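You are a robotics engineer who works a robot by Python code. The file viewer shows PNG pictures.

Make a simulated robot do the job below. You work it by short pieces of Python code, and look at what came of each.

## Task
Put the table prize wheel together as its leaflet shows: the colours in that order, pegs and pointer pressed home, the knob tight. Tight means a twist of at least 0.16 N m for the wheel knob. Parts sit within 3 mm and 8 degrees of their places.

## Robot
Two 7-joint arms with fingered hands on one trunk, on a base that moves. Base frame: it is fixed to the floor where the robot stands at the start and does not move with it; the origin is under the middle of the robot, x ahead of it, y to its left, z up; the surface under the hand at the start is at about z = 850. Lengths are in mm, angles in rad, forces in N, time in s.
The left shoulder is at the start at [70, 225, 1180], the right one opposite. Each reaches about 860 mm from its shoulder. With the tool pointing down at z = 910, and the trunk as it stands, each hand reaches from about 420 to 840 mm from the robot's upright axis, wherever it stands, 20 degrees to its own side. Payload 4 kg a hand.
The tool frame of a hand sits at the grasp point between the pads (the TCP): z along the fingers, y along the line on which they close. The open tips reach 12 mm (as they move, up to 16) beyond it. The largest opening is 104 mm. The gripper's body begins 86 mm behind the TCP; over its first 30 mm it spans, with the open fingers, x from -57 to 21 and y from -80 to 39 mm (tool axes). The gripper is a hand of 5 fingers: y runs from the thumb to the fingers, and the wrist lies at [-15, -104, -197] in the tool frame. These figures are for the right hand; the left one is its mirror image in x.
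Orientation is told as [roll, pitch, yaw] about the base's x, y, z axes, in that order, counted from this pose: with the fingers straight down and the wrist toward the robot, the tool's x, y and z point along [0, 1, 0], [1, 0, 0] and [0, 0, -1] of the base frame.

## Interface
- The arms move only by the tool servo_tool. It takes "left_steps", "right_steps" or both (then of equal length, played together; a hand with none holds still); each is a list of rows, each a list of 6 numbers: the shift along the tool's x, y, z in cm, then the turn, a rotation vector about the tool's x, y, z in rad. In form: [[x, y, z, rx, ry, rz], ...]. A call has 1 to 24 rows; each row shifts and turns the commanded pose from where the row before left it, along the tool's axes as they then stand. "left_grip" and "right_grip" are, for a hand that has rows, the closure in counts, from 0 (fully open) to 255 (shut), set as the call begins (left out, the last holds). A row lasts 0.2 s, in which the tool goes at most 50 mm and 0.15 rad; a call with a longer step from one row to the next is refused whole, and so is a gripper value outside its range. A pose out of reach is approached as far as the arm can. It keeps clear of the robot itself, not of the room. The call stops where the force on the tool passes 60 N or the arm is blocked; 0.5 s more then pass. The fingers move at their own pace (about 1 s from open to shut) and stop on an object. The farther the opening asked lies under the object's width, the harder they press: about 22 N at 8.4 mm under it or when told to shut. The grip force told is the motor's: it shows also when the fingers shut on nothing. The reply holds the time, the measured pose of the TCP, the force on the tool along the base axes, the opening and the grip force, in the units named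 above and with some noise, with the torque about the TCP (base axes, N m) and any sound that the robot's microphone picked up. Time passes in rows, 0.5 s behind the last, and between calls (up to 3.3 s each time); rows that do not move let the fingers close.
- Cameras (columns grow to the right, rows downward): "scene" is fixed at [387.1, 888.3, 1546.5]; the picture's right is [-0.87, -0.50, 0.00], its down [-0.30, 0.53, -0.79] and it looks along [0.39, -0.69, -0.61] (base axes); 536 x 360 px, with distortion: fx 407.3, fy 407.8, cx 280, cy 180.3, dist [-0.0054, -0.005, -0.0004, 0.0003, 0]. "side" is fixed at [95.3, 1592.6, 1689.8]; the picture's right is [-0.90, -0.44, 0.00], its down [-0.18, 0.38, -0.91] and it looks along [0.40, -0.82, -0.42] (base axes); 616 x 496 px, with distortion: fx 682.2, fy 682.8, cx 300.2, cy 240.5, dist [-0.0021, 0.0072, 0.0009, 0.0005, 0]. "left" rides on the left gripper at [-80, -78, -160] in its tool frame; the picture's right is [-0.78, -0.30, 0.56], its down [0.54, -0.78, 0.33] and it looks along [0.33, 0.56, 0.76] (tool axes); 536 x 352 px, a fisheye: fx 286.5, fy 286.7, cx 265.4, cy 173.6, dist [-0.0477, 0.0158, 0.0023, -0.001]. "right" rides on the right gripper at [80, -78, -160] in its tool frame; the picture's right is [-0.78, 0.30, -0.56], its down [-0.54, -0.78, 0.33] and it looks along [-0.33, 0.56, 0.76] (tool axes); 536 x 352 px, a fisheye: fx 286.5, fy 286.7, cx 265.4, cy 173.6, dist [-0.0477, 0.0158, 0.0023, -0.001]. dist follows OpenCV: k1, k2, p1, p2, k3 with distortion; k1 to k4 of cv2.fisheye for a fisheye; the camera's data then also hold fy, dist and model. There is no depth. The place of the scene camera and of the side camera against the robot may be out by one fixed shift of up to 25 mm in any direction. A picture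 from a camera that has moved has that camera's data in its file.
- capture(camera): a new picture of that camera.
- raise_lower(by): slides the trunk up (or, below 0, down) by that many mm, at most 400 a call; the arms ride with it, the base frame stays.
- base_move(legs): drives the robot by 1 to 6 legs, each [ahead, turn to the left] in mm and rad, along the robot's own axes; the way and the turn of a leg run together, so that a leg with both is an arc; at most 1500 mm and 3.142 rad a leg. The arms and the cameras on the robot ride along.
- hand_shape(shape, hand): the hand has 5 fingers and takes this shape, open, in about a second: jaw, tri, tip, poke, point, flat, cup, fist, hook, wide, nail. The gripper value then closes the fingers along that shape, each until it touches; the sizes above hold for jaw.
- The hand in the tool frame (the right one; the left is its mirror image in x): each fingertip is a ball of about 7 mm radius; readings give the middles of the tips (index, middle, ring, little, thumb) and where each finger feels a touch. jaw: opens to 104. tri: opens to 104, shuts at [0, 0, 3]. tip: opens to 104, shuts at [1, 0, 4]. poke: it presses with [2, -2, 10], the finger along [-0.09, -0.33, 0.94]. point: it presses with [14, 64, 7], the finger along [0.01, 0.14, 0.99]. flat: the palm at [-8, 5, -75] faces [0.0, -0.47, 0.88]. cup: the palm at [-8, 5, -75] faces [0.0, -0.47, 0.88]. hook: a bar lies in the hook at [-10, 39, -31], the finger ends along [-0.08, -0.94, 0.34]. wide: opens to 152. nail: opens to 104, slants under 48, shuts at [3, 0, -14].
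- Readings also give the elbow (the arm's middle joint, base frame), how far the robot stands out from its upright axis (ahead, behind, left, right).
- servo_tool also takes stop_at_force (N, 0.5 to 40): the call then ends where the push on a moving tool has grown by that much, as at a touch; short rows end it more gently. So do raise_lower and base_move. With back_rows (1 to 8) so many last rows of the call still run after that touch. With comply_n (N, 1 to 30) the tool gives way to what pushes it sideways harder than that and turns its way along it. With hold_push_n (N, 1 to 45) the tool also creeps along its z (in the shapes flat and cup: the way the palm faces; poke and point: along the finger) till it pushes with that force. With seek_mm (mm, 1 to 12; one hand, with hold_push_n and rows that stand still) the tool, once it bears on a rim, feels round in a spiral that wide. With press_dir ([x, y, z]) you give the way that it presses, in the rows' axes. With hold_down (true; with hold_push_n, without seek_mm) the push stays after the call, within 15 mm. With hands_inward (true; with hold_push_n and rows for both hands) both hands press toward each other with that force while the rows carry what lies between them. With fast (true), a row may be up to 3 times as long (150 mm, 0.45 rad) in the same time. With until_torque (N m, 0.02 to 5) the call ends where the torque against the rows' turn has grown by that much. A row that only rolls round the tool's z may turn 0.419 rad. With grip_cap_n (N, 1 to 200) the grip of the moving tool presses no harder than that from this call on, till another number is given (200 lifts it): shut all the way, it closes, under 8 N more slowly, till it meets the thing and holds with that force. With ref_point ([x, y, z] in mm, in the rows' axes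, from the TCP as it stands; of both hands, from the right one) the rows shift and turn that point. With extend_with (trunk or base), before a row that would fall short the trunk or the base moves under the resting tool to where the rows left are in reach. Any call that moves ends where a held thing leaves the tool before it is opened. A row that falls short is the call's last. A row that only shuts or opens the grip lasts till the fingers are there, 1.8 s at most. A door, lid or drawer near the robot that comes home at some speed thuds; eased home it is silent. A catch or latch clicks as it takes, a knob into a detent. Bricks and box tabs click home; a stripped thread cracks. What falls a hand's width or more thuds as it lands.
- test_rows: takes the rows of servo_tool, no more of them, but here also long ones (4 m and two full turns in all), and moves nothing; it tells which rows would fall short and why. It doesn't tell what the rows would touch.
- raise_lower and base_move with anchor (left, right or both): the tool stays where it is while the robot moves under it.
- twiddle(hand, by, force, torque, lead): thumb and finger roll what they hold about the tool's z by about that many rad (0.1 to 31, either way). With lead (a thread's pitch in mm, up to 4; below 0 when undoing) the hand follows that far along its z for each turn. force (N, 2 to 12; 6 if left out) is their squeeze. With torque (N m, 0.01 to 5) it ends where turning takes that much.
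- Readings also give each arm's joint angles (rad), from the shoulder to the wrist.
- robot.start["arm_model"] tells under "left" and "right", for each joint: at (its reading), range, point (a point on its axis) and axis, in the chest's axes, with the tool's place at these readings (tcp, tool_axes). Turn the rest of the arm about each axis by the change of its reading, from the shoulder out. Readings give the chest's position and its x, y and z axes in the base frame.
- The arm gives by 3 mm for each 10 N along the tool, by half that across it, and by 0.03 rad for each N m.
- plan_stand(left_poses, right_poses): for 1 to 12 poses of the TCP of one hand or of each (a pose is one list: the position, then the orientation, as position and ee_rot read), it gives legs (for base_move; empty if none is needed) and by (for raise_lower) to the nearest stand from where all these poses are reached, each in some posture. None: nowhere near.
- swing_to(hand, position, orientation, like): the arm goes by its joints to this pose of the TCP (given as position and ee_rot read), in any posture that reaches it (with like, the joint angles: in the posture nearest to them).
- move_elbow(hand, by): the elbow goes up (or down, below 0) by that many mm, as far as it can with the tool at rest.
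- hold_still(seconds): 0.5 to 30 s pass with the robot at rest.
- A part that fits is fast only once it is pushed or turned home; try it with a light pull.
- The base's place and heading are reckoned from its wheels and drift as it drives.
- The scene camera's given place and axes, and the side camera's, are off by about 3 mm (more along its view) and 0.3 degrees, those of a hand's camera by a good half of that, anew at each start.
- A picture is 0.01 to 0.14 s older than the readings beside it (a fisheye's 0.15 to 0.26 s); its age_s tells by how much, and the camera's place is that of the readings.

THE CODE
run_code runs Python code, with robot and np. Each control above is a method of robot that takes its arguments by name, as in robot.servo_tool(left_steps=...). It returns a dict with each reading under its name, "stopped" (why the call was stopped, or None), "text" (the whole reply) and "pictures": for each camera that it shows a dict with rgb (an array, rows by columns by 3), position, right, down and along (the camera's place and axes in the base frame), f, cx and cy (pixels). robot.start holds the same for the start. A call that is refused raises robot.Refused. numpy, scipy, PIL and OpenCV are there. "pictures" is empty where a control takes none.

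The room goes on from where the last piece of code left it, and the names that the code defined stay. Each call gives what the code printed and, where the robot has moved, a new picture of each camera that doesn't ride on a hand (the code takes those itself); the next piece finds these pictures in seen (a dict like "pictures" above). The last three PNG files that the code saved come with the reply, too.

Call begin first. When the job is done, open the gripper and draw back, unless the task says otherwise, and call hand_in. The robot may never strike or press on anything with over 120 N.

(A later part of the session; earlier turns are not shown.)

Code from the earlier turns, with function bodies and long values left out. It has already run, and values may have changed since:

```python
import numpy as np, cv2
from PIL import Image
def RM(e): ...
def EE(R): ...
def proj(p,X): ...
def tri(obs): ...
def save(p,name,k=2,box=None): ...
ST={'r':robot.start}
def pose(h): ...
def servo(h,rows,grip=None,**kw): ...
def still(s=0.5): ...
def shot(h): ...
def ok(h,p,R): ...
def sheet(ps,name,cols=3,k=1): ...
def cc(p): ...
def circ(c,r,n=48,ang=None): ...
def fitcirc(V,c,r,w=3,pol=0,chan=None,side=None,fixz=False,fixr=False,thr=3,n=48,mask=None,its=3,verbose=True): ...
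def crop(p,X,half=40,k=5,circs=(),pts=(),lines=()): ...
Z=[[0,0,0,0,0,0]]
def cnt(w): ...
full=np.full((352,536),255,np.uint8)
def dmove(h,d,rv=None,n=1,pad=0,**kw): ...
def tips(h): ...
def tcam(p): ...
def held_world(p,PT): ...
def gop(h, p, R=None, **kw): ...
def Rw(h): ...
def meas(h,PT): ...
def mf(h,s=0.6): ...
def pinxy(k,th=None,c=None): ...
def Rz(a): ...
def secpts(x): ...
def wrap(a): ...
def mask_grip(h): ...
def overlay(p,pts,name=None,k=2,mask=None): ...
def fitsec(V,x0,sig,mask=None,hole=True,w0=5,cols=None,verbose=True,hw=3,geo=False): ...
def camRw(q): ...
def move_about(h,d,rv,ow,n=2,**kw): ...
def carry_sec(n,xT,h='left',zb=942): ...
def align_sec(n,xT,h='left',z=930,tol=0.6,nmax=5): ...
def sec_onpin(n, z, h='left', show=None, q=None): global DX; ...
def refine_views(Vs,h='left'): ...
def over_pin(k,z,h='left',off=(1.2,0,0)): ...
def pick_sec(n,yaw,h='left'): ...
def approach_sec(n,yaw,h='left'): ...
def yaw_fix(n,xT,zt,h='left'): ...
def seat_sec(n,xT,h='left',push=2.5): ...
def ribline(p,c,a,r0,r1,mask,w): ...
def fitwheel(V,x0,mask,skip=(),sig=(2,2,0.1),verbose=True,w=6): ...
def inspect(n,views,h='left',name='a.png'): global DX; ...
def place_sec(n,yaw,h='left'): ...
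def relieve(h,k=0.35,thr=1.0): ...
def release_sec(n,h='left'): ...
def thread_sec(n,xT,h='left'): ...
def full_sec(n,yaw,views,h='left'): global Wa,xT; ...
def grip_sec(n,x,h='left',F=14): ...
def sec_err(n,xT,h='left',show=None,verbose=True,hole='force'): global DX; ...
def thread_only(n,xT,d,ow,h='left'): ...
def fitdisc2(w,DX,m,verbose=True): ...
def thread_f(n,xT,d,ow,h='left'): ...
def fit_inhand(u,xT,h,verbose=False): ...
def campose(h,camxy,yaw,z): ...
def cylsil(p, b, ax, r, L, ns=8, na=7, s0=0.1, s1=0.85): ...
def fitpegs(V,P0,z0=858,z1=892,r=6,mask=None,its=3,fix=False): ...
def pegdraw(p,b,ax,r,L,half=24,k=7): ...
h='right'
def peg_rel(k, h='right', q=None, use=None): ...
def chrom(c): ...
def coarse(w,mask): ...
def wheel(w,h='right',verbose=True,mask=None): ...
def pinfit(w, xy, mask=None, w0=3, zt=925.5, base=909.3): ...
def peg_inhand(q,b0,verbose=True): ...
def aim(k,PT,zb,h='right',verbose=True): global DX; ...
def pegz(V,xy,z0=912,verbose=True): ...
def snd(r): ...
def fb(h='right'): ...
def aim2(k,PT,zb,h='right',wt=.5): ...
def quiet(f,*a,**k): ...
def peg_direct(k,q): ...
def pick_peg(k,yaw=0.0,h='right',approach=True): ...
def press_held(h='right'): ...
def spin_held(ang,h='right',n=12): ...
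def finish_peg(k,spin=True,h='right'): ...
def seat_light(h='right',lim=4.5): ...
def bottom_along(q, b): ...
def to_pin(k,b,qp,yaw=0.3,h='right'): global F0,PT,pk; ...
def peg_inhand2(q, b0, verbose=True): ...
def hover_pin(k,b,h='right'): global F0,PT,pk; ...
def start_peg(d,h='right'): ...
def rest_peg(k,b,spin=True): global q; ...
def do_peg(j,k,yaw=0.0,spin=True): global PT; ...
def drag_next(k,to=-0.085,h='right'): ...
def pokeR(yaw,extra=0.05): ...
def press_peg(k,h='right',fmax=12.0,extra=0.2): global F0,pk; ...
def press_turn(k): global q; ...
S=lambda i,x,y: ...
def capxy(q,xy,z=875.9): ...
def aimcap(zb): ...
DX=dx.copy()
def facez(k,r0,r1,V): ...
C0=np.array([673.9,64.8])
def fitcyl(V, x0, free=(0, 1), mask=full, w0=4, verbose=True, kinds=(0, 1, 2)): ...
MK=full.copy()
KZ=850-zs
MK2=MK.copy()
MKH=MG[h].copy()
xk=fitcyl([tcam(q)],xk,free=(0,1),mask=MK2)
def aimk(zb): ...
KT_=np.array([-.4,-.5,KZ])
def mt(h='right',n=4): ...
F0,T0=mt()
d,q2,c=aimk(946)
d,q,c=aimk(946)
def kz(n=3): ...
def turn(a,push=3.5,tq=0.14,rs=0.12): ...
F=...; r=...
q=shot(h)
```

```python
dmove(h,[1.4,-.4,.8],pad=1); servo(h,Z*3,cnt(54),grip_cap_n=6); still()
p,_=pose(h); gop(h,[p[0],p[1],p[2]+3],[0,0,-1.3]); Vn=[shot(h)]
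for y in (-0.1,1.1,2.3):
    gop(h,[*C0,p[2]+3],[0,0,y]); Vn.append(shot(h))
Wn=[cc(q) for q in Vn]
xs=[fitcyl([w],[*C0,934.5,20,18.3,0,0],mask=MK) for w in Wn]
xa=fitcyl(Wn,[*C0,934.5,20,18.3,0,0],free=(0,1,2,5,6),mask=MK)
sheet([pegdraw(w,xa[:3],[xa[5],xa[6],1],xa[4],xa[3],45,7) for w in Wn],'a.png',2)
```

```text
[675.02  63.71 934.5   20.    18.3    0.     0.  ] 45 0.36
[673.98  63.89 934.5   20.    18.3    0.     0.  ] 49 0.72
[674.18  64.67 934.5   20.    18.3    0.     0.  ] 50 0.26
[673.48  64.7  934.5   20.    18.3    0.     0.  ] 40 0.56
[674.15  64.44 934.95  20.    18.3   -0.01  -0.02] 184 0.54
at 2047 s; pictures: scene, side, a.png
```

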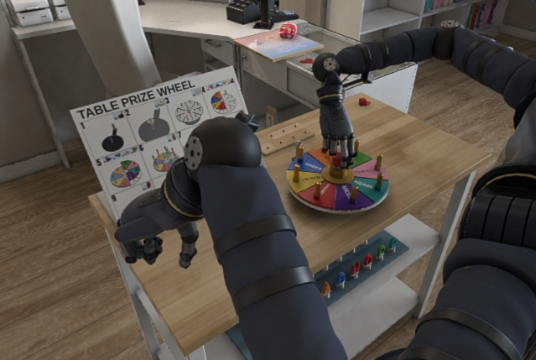

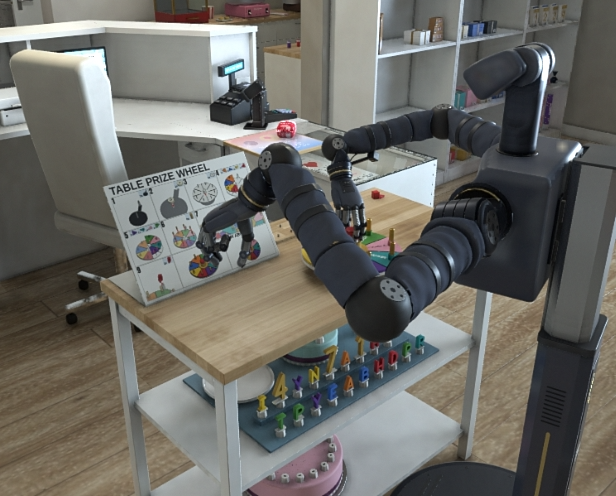

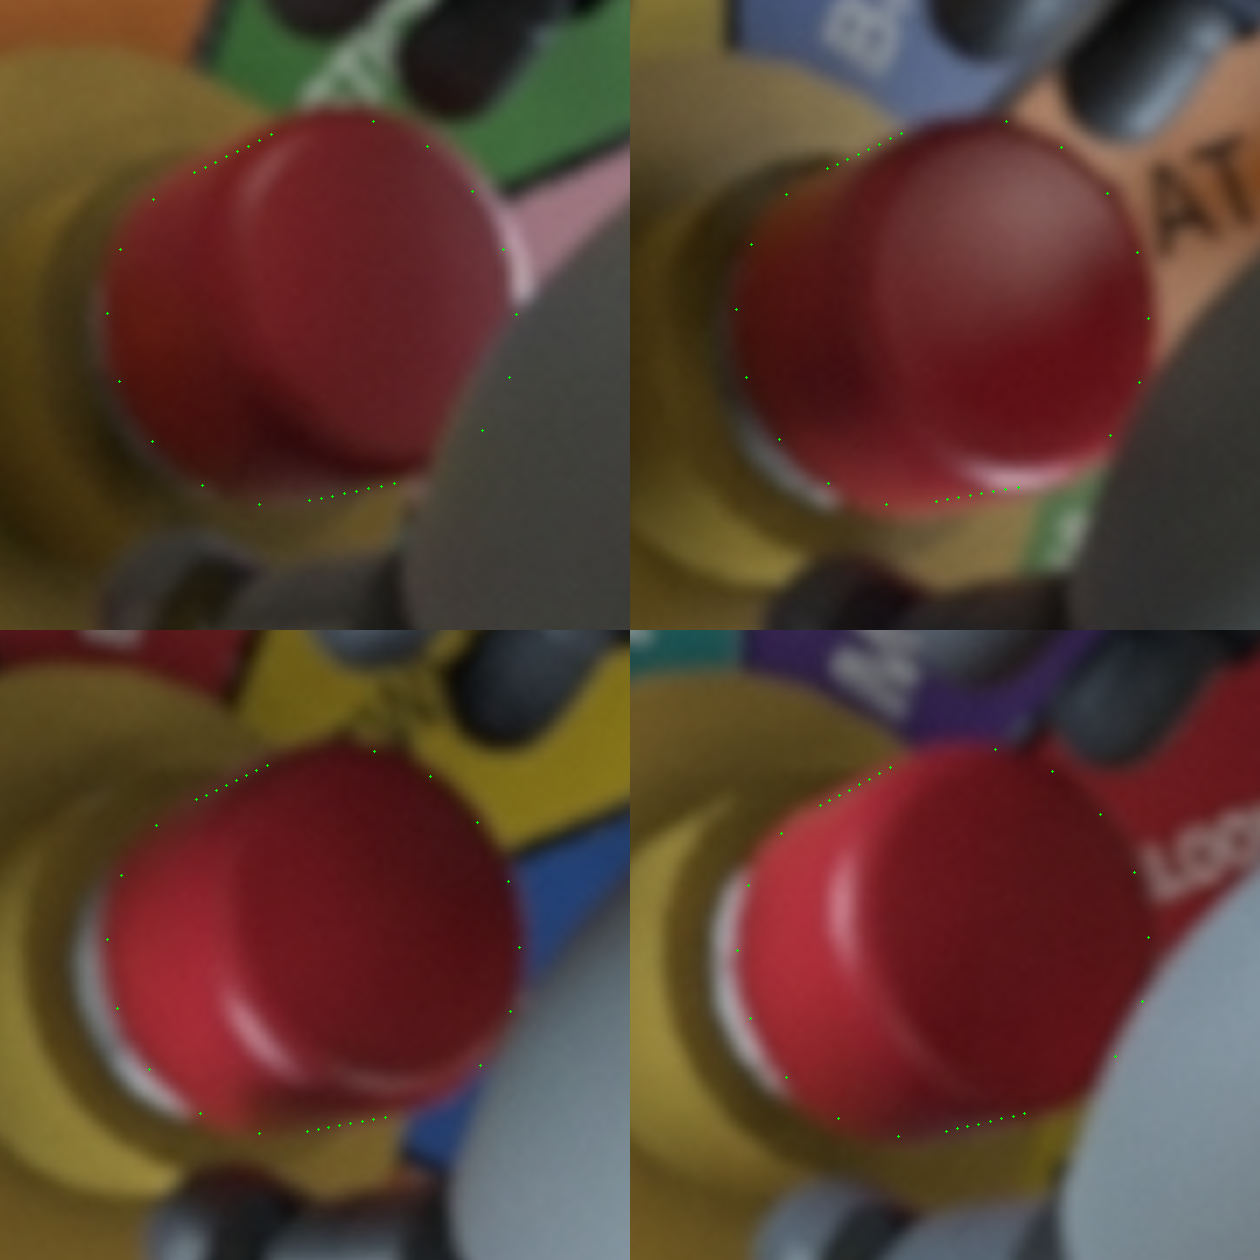

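```python
KB_=935.0; KC=np.array([674.1,64.4])
def regrip(g=14):
    global F0,T0,KT_
    for i in range(3):
        q=shot(h); x=fitcyl([cc(q)],[*KC,KB_,20,18.3,0,0],mask=MK,verbose=False); t=held_world(q,[0,-.3,0]); c=(x[:2]+KC)/2; d=np.r_[c-t[:2],KB_+15.3-t[2]]
        if np.linalg.norm(d[:2])<.7 and abs(d[2])<1.2: break
        dmove(h,d,pad=1); still()
    F0,T0=mt(n=3); KT_=np.array([0,-.3,KB_-np.mean([meas(h,[0,0,0])[2] for i in range(3)])])
    servo(h,Z*2,cnt(44),grip_cap_n=5); servo(h,Z*6,255,grip_cap_n=5); servo(h,Z*3,255,grip_cap_n=g); F=mf(h)-F0
    if np.hypot(*F[:2])>.8: dmove(h,[F[0]*.4,F[1]*.4,0],pad=1); F=mf(h)-F0
    print('grip',ST['r']['right_grip_width'],ST['r']['right_grip_force'],F.round(1),'e',EE(pose(h)[1]).round(3))
def turn(a,push=3.0,tq=0.14,rs=0.12):
    n=int(np.ceil(abs(a)/rs)); y0=EE(pose(h)[1])[2]
    r=servo(h,[[0,0,0,0,0,a/n]]*n+Z*1,hold_push_n=push,until_torque=tq,ref_point=[-.4,0,0]); s_=snd(r); T1=r['right_wrist_torque']
    F,T=mt(n=2); y1=EE(pose(h)[1])[2]; print('turned',round(wrap(y0-y1),2),'yaw',round(y1,2),'z',kz().round(1),'F',(F-F0).round(1),'T',T1,(T-T0).round(3),'e',EE(pose(h)[1])[:2].round(3),s_)
    return r,F-F0,T-T0
def unwind():
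    global KB_
    F=mf(h)-F0; dmove(h,np.clip(F*.3,-1.5,1.5),pad=1); servo(h,Z*3,cnt(54),grip_cap_n=6); still(); p,R=pose(h); y=EE(R)[2]; Vn=[shot(h)]
    for yy in np.linspace(y,2.3,3)[1:]: gop(h,[*KC,p[2]+1],[0,0,yy]); Vn.append(shot(h))
    Wn=[cc(q) for q in Vn]; xa=fitcyl(Wn,[*KC,KB_-1,20,18.3,0,0],free=(0,1,2),mask=MK); KB_=xa[2]
    sheet([pegdraw(w,xa[:3],[0,0,1],xa[4],xa[3],45,7) for w in Wn],'a.png',3)
def stroke():
    for i in range(3):
        r,F,T=turn(1.2)
        if r['stopped']: return True
        if np.hypot(*F[:2])>1: dmove(h,[F[0]*.35,F[1]*.35,0],pad=1)
    return False
regrip(); z0=kz(); r=dmove(h,[0,0,2],n=4,pad=1,stop_at_force=4); print('pull',mf(h)-F0,kz()-z0); dmove(h,[0,0,-1.5],pad=1)
if not stroke(): unwind()
```

```text
grip 28.3 13.3 [0.8 2.1 0.5] e [ 0.003 -0.005  2.299]
pull [0.18       0.11333333 0.09666667] 0.19320490508039256
turned 1.2 yaw 1.1 z 934.6 F [ 1.5 -2.5  3.7] T [-0.05, 0.06, 0.04] [-0.007  0.018  0.022] e [ 0.008 -0.006] []
turned 1.2 yaw -0.1 z 935.3 F [-0.9 -3.2  2.7] T [-0.02, 0.0, 0.04] [-0.012 -0.037  0.027] e [0.005 0.004] []
turned 1.2 yaw -1.3 z 933.3 F [-2.3  1.   2.9] T [-0.04, -0.02, 0.07] [ 0.018 -0.002  0.032] e [-0.004  0.001] []
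[674.24  64.73 933.8   20.    18.3    0.     0.  ] 142 0.66
at 2083 s; pictures: scene, side, a.png
```

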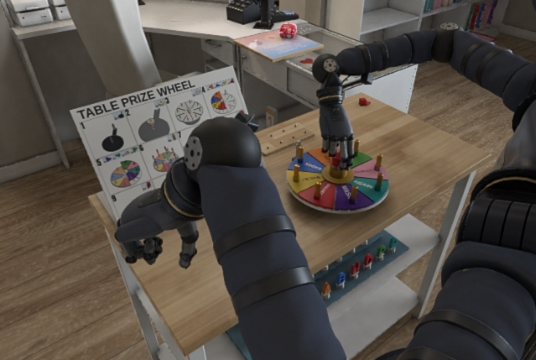

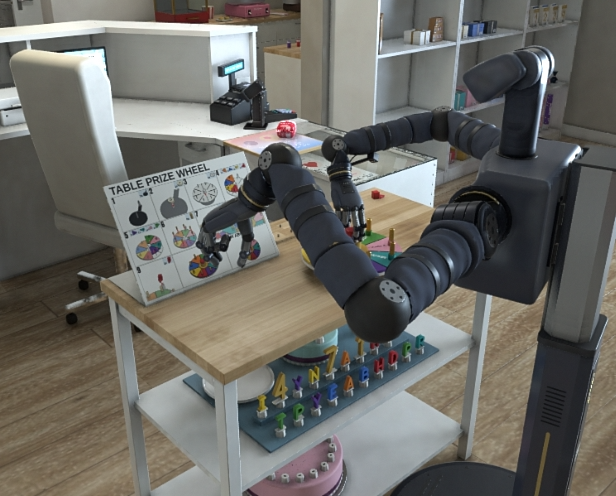

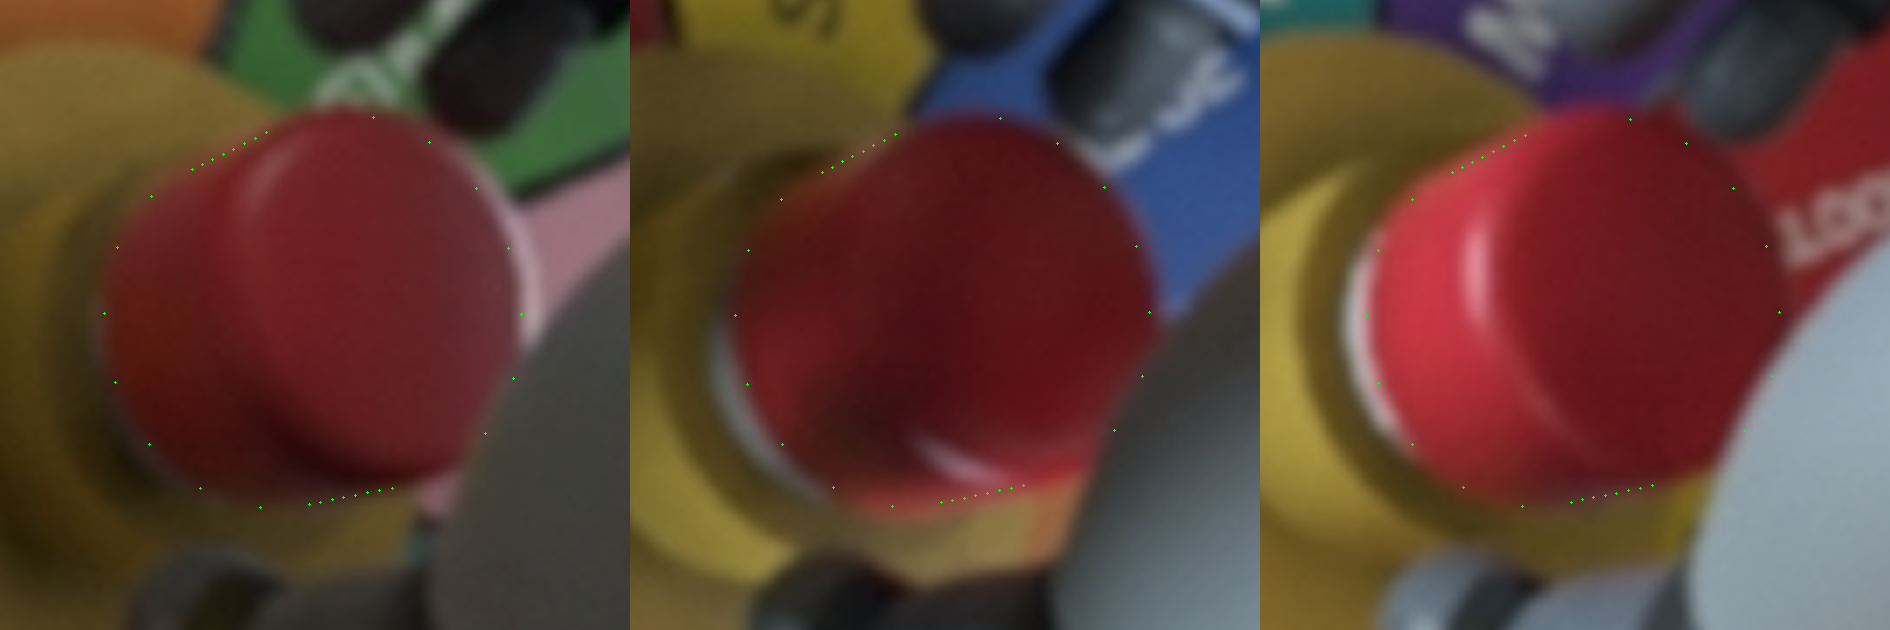

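```python
regrip(); z0=kz(); r=dmove(h,[0,0,4],n=6,pad=1,stop_at_force=4); print('pull',bool(r['stopped']),(mf(h)-F0).round(1),kz()-z0); 
dmove(h,[0,0,-max(kz()-z0,0)-.5],pad=1)
for j in range(3):
    if j: regrip()
    if stroke(): break
    unwind()
```

```text
grip 30.6 11.7 [-0.8 -0.2 -0.3] e [ 0.    -0.001  2.302]
pull True [-0.7 -2.1 -0.6] 0.39919989709096626
turned 1.2 yaw 1.1 z 932.8 F [-0.2 -1.2  2.3] T [-0.02, 0.05, 0.0] [-0.01  -0.007  0.033] e [ 0.001 -0.003] []
turned 1.2 yaw -0.1 z 933.3 F [0.4 0.6 2.9] T [-0.02, -0.02, 0.05] [ 0.    -0.087  0.038] e [0.    0.001] []
turned 1.2 yaw -1.31 z 932.6 F [ 0.7 -0.2  3. ] T [-0.04, -0.02, 0.04] [-0.06  -0.037  0.033] e [ 0.    -0.003] []
[674.2   64.62 933.32  20.    18.3    0.     0.  ] 129 0.44
grip 28.3 14.0 [0.1 0.1 0.2] e [ 0.001 -0.001  2.302]
turned 1.2 yaw 1.1 z 932.9 F [1.9 0.2 2.8] T [0.05, -0.01, 0.03] [0.048 0.    0.05 ] e [-0.008 -0.002] []
turned 1.2 yaw -0.1 z 932.5 F [-1.2 -1.3  3.2] T [0.01, 0.0, 0.03] [-0.007  0.025  0.04 ] e [ 0.002 -0.002] []
turned 1.2 yaw -1.3 z 932.8 F [-2.9  0.1  2.8] T [-0.01, 0.03, 0.03] [-0.002  0.06   0.05 ] e [ 0.005 -0.009] []
[674.33  63.94 931.32  20.    18.3    0.     0.  ] 144 0.55
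grip 28.3 14.0 [ 1.6 -0.1  0.2] e [-0.007  0.     2.296]
turned 1.2 yaw 1.09 z 930.0 F [1.1 2.6 3.3] T [0.03, 0.02, 0.04] [ 0.007 -0.022  0.025] e [-0.001 -0.007] []
turned 1.2 yaw -0.11 z 930.6 F [3.2 2.2 3.8] T [0.0, -0.04, 0.05] [-0.003 -0.042  0.01 ] e [ 0.005 -0.008] []
turned 1.2 yaw -1.31 z 930.3 F [ 4.8 -0.1  2.2] T [-0.03, 0.02, 0.03] [ 0.007 -0.037  0.005] e [ 0.007 -0.007] []
[674.46  63.82 931.82  20.    18.3    0.     0.  ] 118 0.57
at 2180 s; pictures: scene, side, a.png
```

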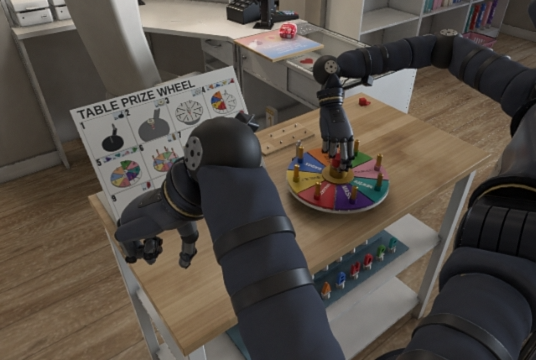

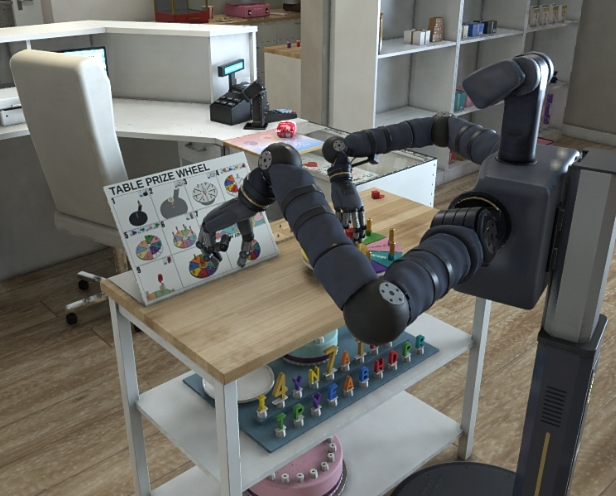

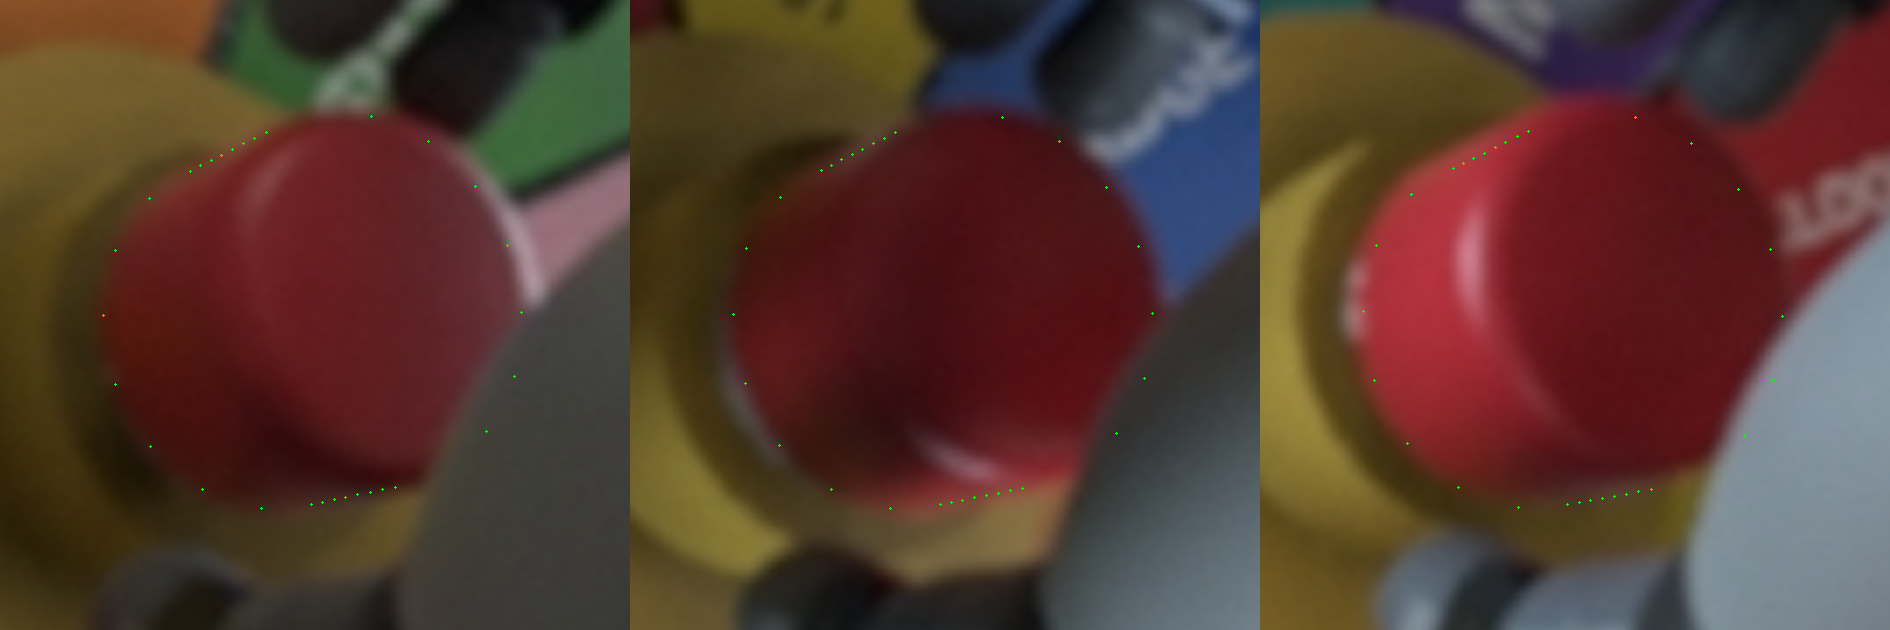

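```python
KB_=931.3; KC=np.array([674.3,64.2])
def stroke():
    for i in range(3):
        r,F,T=turn(1.2,tq=0.09,rs=0.06)
        if r['stopped'] or T[2]>.1: return True
        if np.hypot(*F[:2])>1: dmove(h,[F[0]*.35,F[1]*.35,0],pad=1)
    return False
for j in range(3):
    regrip()
    if stroke(): break
    unwind()
q=shot(h); save(q,'b.png',2); print(wheel(cc(q),mask=MKH,verbose=False))
```

```text
grip 30.6 14.0 [0.3 0.8 0.6] e [-0.009  0.     2.297]
turned 0.6 yaw 1.7 z 930.3 F [ 1.  -0.2  1.2] T [-0.03, 0.01, 0.13] [-0.002  0.023  0.093] e [-0.006 -0.006] ['stopped in row 11 (right hand): the torque grew by the amount asked; the commanded pose is now the measured one']
[674.04467741  66.05994019  -1.62181878]
at 2193 s; pictures: scene, side, b.png
```

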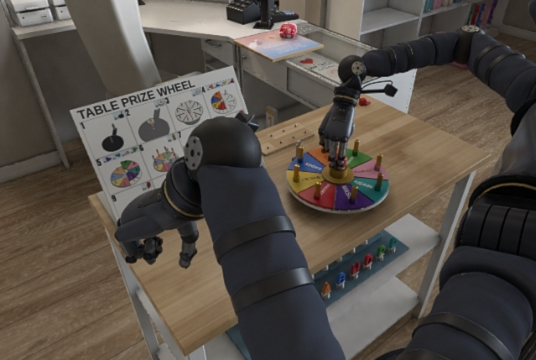

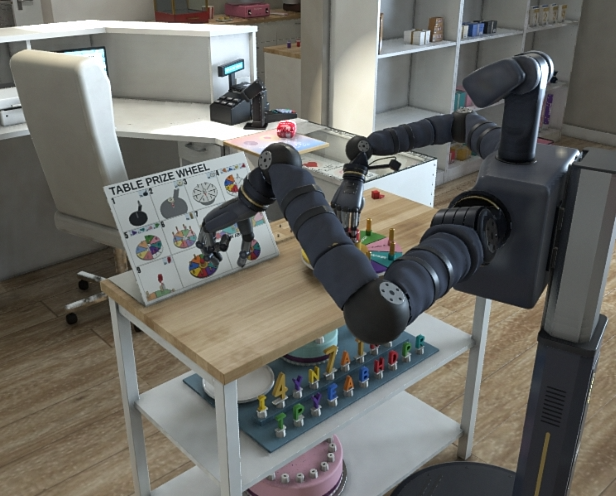

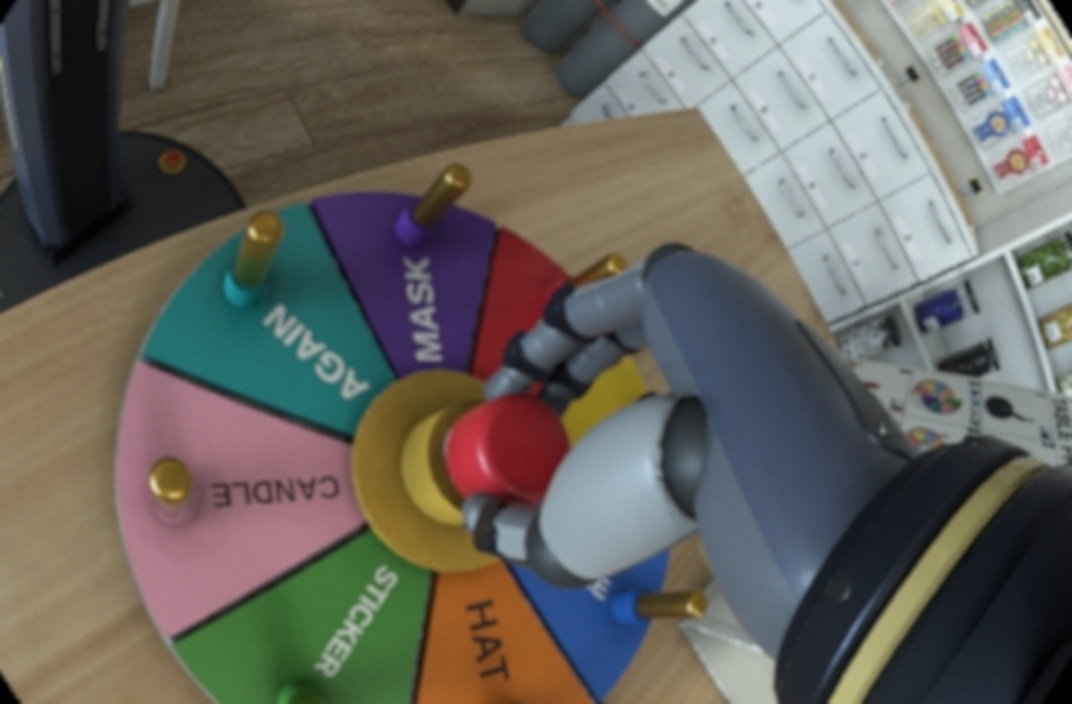

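```python
servo(h,Z*3,255,grip_cap_n=20); print(T0)
for i in range(14):
    r=servo(h,[[0,0,0,0,0,.025]]*2+Z*1,hold_push_n=3,ref_point=[-.4,0,0]); s_=snd(r); T1=r['right_wrist_torque'][2]
    F,T=mt(n=4); q=shot(h); print('yaw',round(EE(pose(h)[1])[2],3),'Tz',T1,(T-T0).round(3),'F',(F-F0).round(1),'wheel',wheel(cc(q),mask=MKH,verbose=False).round(3),s_,ST['r']['right_fingertips'][0],ST['r']['right_fingertips'][4])
    if (T-T0)[2]>.225 or s_: break
```

```text
[-0.01333333 -0.00333333  0.01666667]
yaw 1.653 Tz 0.16 [0.028 0.018 0.138] F [ 1.7 -0.6  2.6] wheel [673.9    65.666  -1.622] [] [9.1, 20.1, 3.8] [0.9, -24.0, 2.3]
yaw 1.598 Tz 0.17 [0.026 0.021 0.131] F [ 1.2 -0.6  3. ] wheel [673.76   66.053  -1.627] [] [9.1, 20.1, 3.8] [-0.1, -22.8, 1.7]
yaw 1.555 Tz 0.23 [0.013 0.013 0.178] F [ 0.5 -1.3  2.8] wheel [674.412  65.613  -1.622] [] [9.1, 20.1, 3.8] [-0.1, -22.8, 1.7]
yaw 1.504 Tz 0.26 [0.011 0.003 0.208] F [ 1.  -1.1  2.3] wheel [674.019  65.497  -1.622] [] [9.1, 20.1, 3.8] [1.8, -22.8, 2.3]
yaw 1.454 Tz 0.29 [0.008 0.013 0.246] F [2.4 0.3 2.7] wheel [674.41   66.295  -1.623] [] [9.1, 20.1, 3.8] [1.8, -22.8, 2.3]
at 2208 s; pictures: scene, side
```

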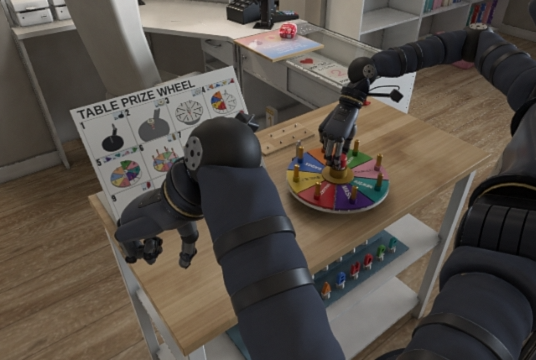

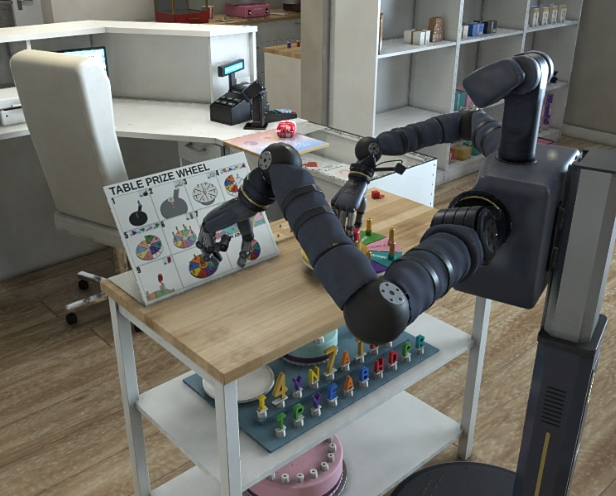

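```python
dmove(h,[.5,0,.6],pad=1); servo(h,Z*3,cnt(54),grip_cap_n=20); print(snd(ST['r'])); dmove(h,[0,0,50],n=3,pad=1); still()
gop(h,[760,-30,995],[0,0,0.8],grip=cnt(30))
PO=np.array([820.5,2.0]); Vo=[]
for p,yaw in [([850,-35,950],0.5),([845,-75,915],1.25),([860,-20,950],-0.35),([820,-10,962],-1.1),([830,-50,950],0.0)]:
    o,t=ok(h,p,RM([0,0,yaw])); print(o)
    if o:
        if pose(h)[0][2]<945: dmove(h,[0,0,45],n=2)
        if p[2]<945: gop(h,[p[0],p[1],960],[0,0,yaw])
        gop(h,p,[0,0,yaw]); Vo.append(shot(h))
Wo=refine_views(Vo,h)
sheet([crop(w,[*PO,910],36,8) for w in Wo],'a.png',3)
```

```text
[]
True
True
True
True
True
at 2228 s; pictures: scene, side, a.png
```

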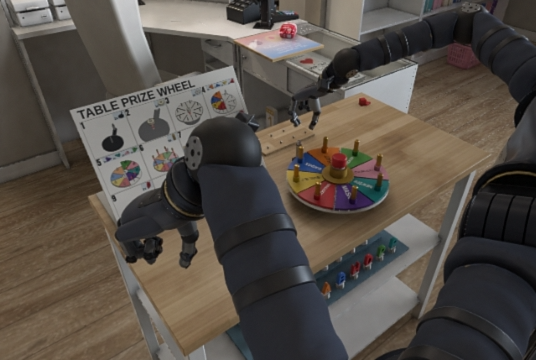

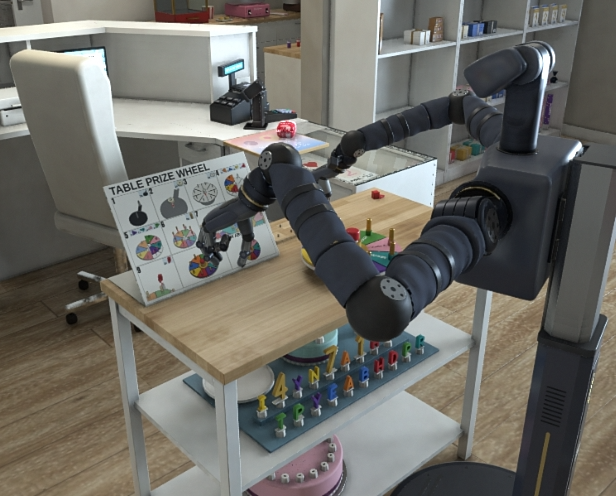

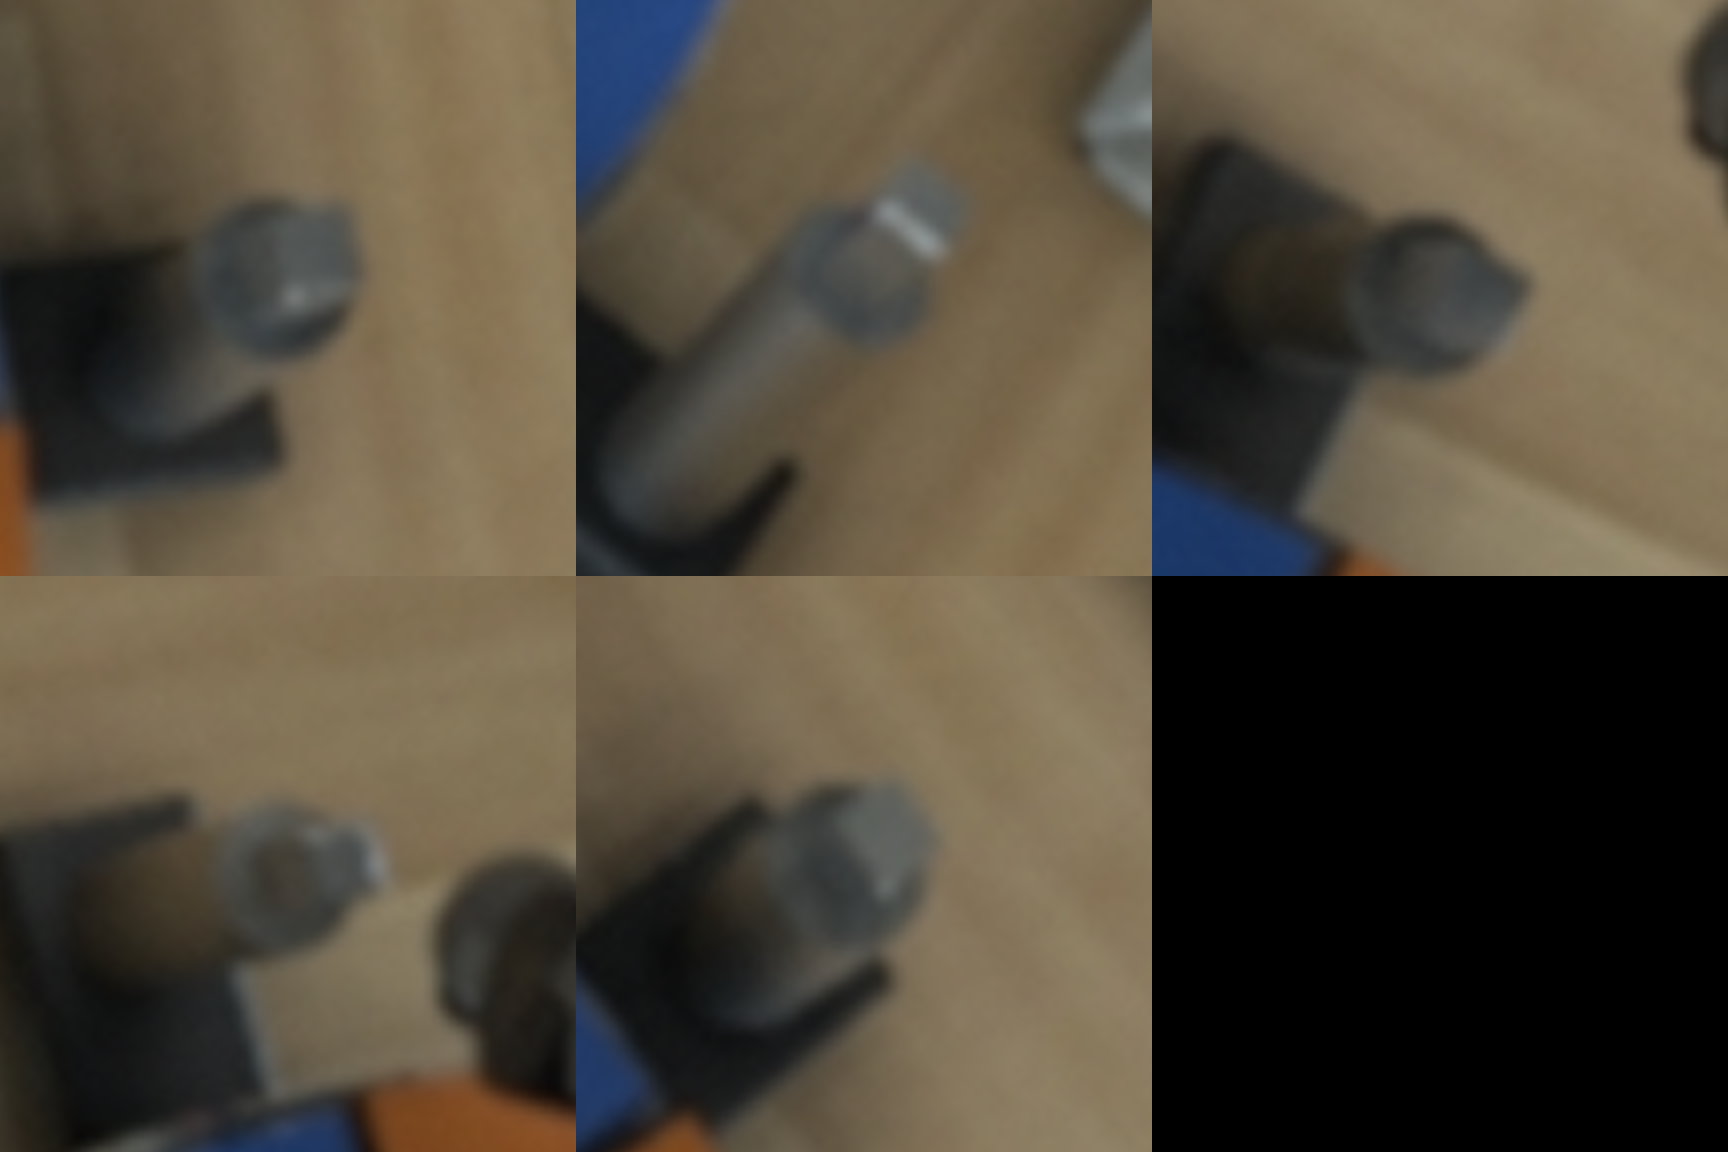

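```python
def greyv(p):
    ch=chrom(p['rgb'].astype(float)); pp=dict(p); pp['rgb']=np.repeat(((ch[...,2]-ch[...,0])*600+128)[...,None],3,2); return pp
S=lambda i,x,y:(Wo[i],proj(Wo[i],[*PO,910])-36+(np.array([x,y])-[576*(i%3),576*(i//3)])/8)
Sh,e=tri([S(0,275,280),S(1,862,277),S(2,1425,297),S(3,283,879),S(4,848,866)]); print('shoulder',Sh.round(1),np.abs(e).max())
Tp,e=tri([S(0,320,248),S(1,925,207),S(2,1484,293),S(3,351,861),S(4,886,832)]); print('tenon top',Tp.round(1),np.abs(e).max())
G=[greyv(w) for w in Wo]
Sc=fitcirc(G,Sh,8,pol=-1,mask=full,w=2.5,n=48)
def sq(c,a,s,n=5):
    u=np.array([np.cos(a),np.sin(a),0]); v=np.array([-u[1],u[0],0]); t=np.linspace(-1,1,n)[:,None]
    return np.concatenate([c+s*u+t*s*v,c-s*u+t*s*v,c+s*v+t*s*u,c-s*v+t*s*u])
PA=np.arctan2(*(Sc[:2]-C0)[::-1]); print(PA,np.linalg.norm(Sc[:2]-C0))
def dots(w,X,pts,half,k):
    im=crop(w,X,half,k); o=proj(w,np.asarray(X,float))-half
    for u in (proj(w,pts)-o)*k: cv2.circle(im,(int(round(u[0])),int(round(u[1]))),1,(0,255,0),-1)
    return im
sheet([dots(w,[*Sc[:2],918],np.r_[circ(Sc[:3],Sc[3],24)[0],sq(np.r_[Sc[:2],Tp[2]],PA,4)],22,13) for w in Wo],'a.png',3)
```

```text
shoulder [819.7   3.3 909.9] 0.5
tenon top [819.5   3.1 923.9] 0.8
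[819.62   3.52 909.41   7.45] n 206 views 5 med 0.39
-0.39808266691716204 158.07891344123965
at 2228 s; pictures: a.png
```

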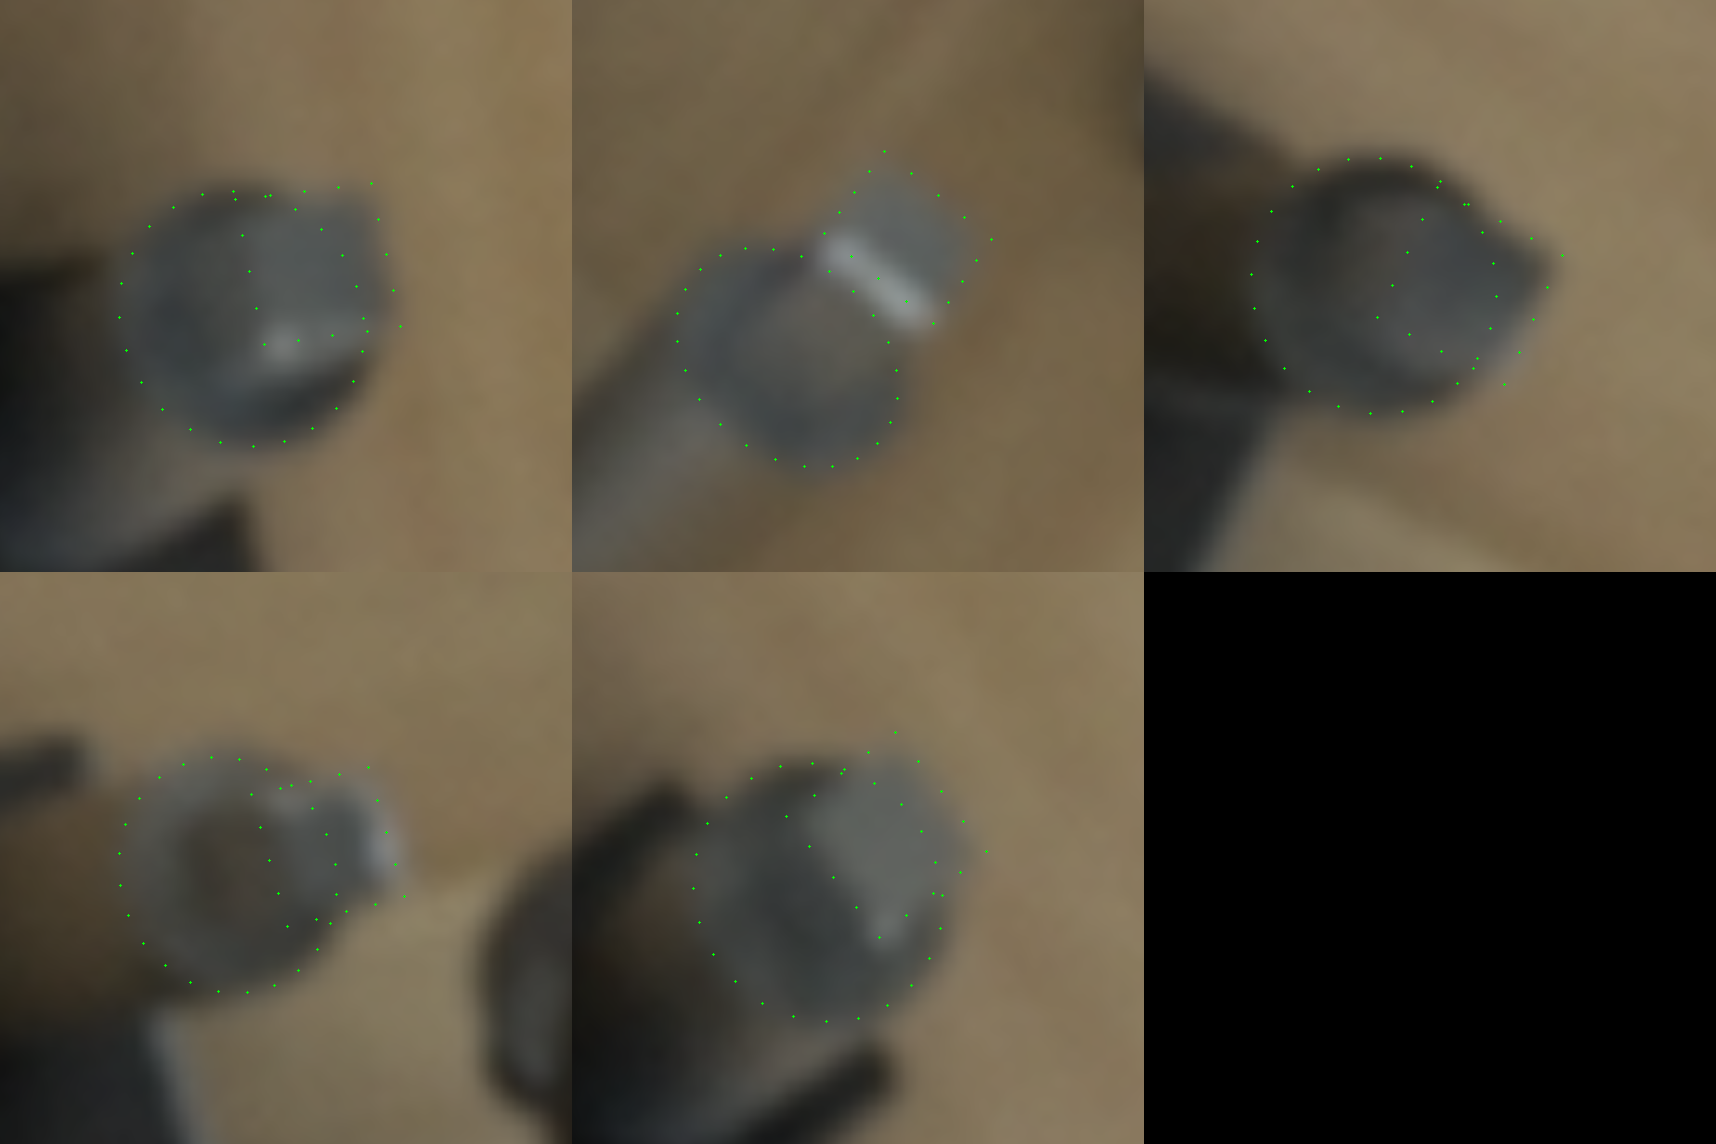

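```python
PO=np.array([819.6,3.4]); C0=np.array([674.1,64.7])
dmove(h,[0,0,35],n=2); pk=pinxy(0,-1.623,C0); gop(h,[*pk,980],[0,0,-0.2],grip=cnt(28))
GP=np.array([1.7,-.2,0])
for z in (962,936,936):
    d,q,pk=aim(0,GP,z); assert np.linalg.norm(d[:2])<8
    r=dmove(h,d,n=3,pad=1,stop_at_force=3); assert not r['stopped']; still()
F0=mf(h); servo(h,Z*3,cnt(16),grip_cap_n=4); servo(h,Z*6,255,grip_cap_n=4); print(mf(h)-F0); tips(h)
q=shot(h); DX[2]=wheel(cc(q),verbose=False)[2]; ang=wrap(PA-DX[2]); print(ang); spin_held(ang,n=20); still(); q=shot(h); dx=wheel(cc(q)); DX[2]=dx[2]
servo(h,Z*3,cnt(28),grip_cap_n=6); dmove(h,[0,0,45],n=4,pad=1); still(); q=shot(h); dx=wheel(cc(q)); DX[2]=dx[2]; save(q,'a.png',2)
```

```text
aim [  1.5   0.6 -21. ] bottom [668.4 -48.1 983. ] wheel [675.615  64.334  -1.622]
  aim [ -0.   -1.1 -23.6] bottom [669.5 -46.9 959.6] wheel [675.17   63.93   -1.621]
  aim [-0.2  0.1 -1.5] bottom [668.8 -47.3 937.5] wheel [674.324  64.682  -1.622]
[0.2  0.15 0.6 ]
tips [[9.3, 6.6, 3.8], [-8.9, 7.6, 4.3]] [0.0, -13.3, 2.5] touch [[4.0, 3.4, 4.3], [-5.2, 4.3, 4.0], None, None, [-0.4, -7.1, 2.5]]
1.2313914496950877
  spun None [-0.4, 0.3, 0.3]
wheel [674.4275  65.4091  -0.4003] rim 0 pins [] ribs [] sec [(0, 32, 0.49), (1, 44, 0.47), (2, 49, 0.48), (3, 49, 0.22), (4, 19, 0.37), (5, 10, 0.29), (6, 25, 0.62), (7, 37, 0.54)]
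wheel [674.5105  65.112   -0.3993] rim 0 pins [] ribs [] sec [(0, 48, 0.37), (1, 52, 0.32), (2, 49, 0.25), (3, 49, 0.34), (4, 24, 0.17), (5, 18, 0.31), (6, 43, 0.51), (7, 46, 0.57)]
at 2249 s; pictures: scene, side, a.png
```

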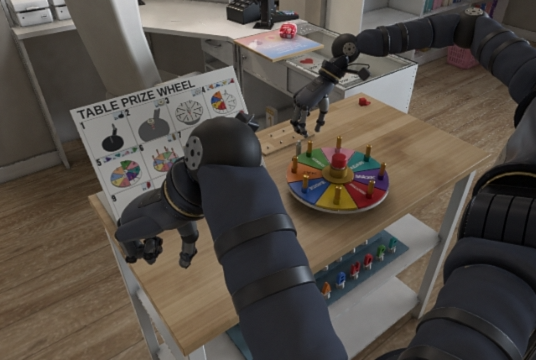

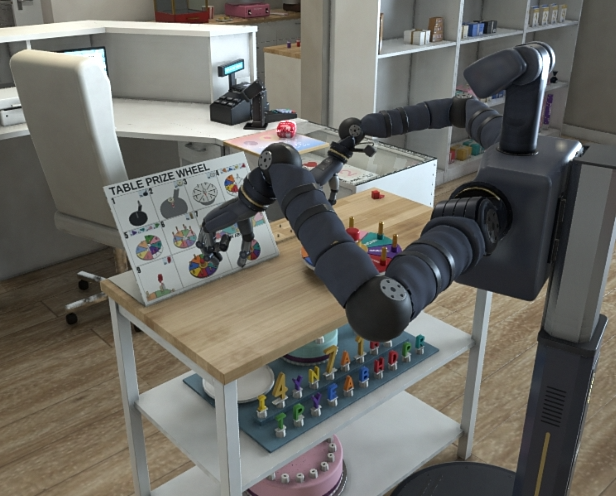

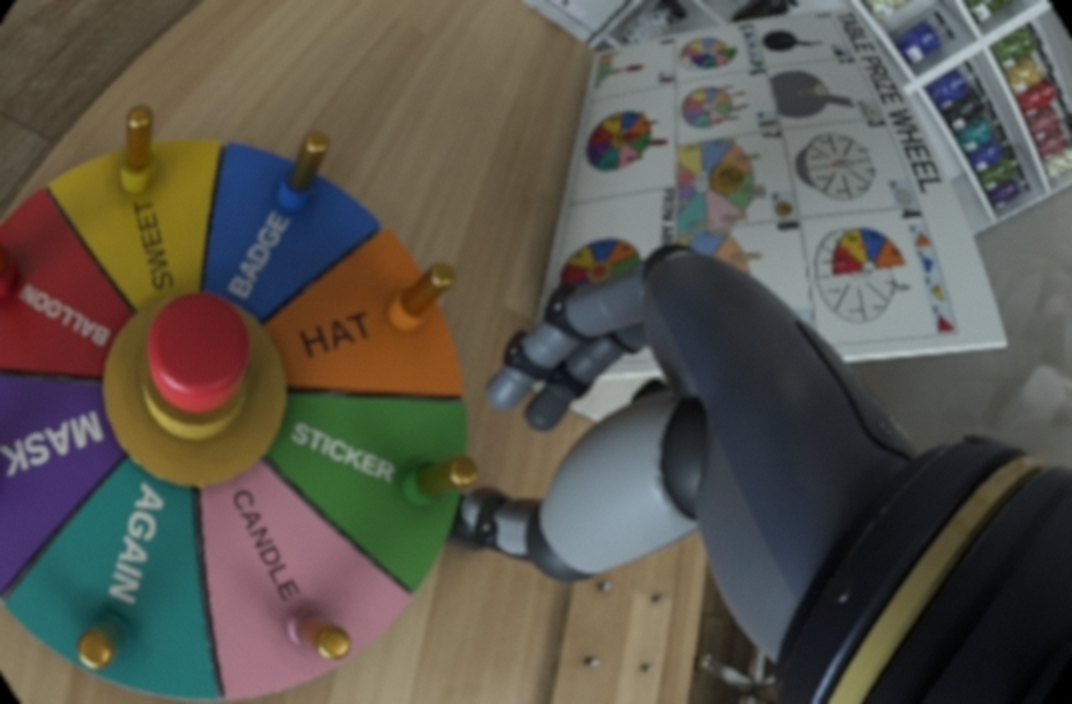

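```python
gop(h,[780,-200,990],[0,0,0.0]); PN=np.array([783.,-438.]); Vt=[]
gop(h,[770,-410,940],[0,0,-0.5],grip=cnt(50))
for yaw,z,off in [(-0.5,905,(0,-15)),(-0.05,900,(-25,-25)),(-1.3,905,(-10,-10)),(-1.9,905,(-10,-20)),(-0.7,895,(-55,-50))]:
    p=PN+Rz(yaw)[:2,:2]@off
    o,t=ok(h,[*p,z],RM([0,0,yaw])); print(o)
    if o: gop(h,[*p,z],[0,0,yaw]); Vt.append(shot(h))
Wt=refine_views(Vt,h)
sheet([crop(w,[*PN,858],36,8) for w in Wt],'a.png',3)
```

```text
True
True
True
True
True
at 2266 s; pictures: scene, side, a.png
```

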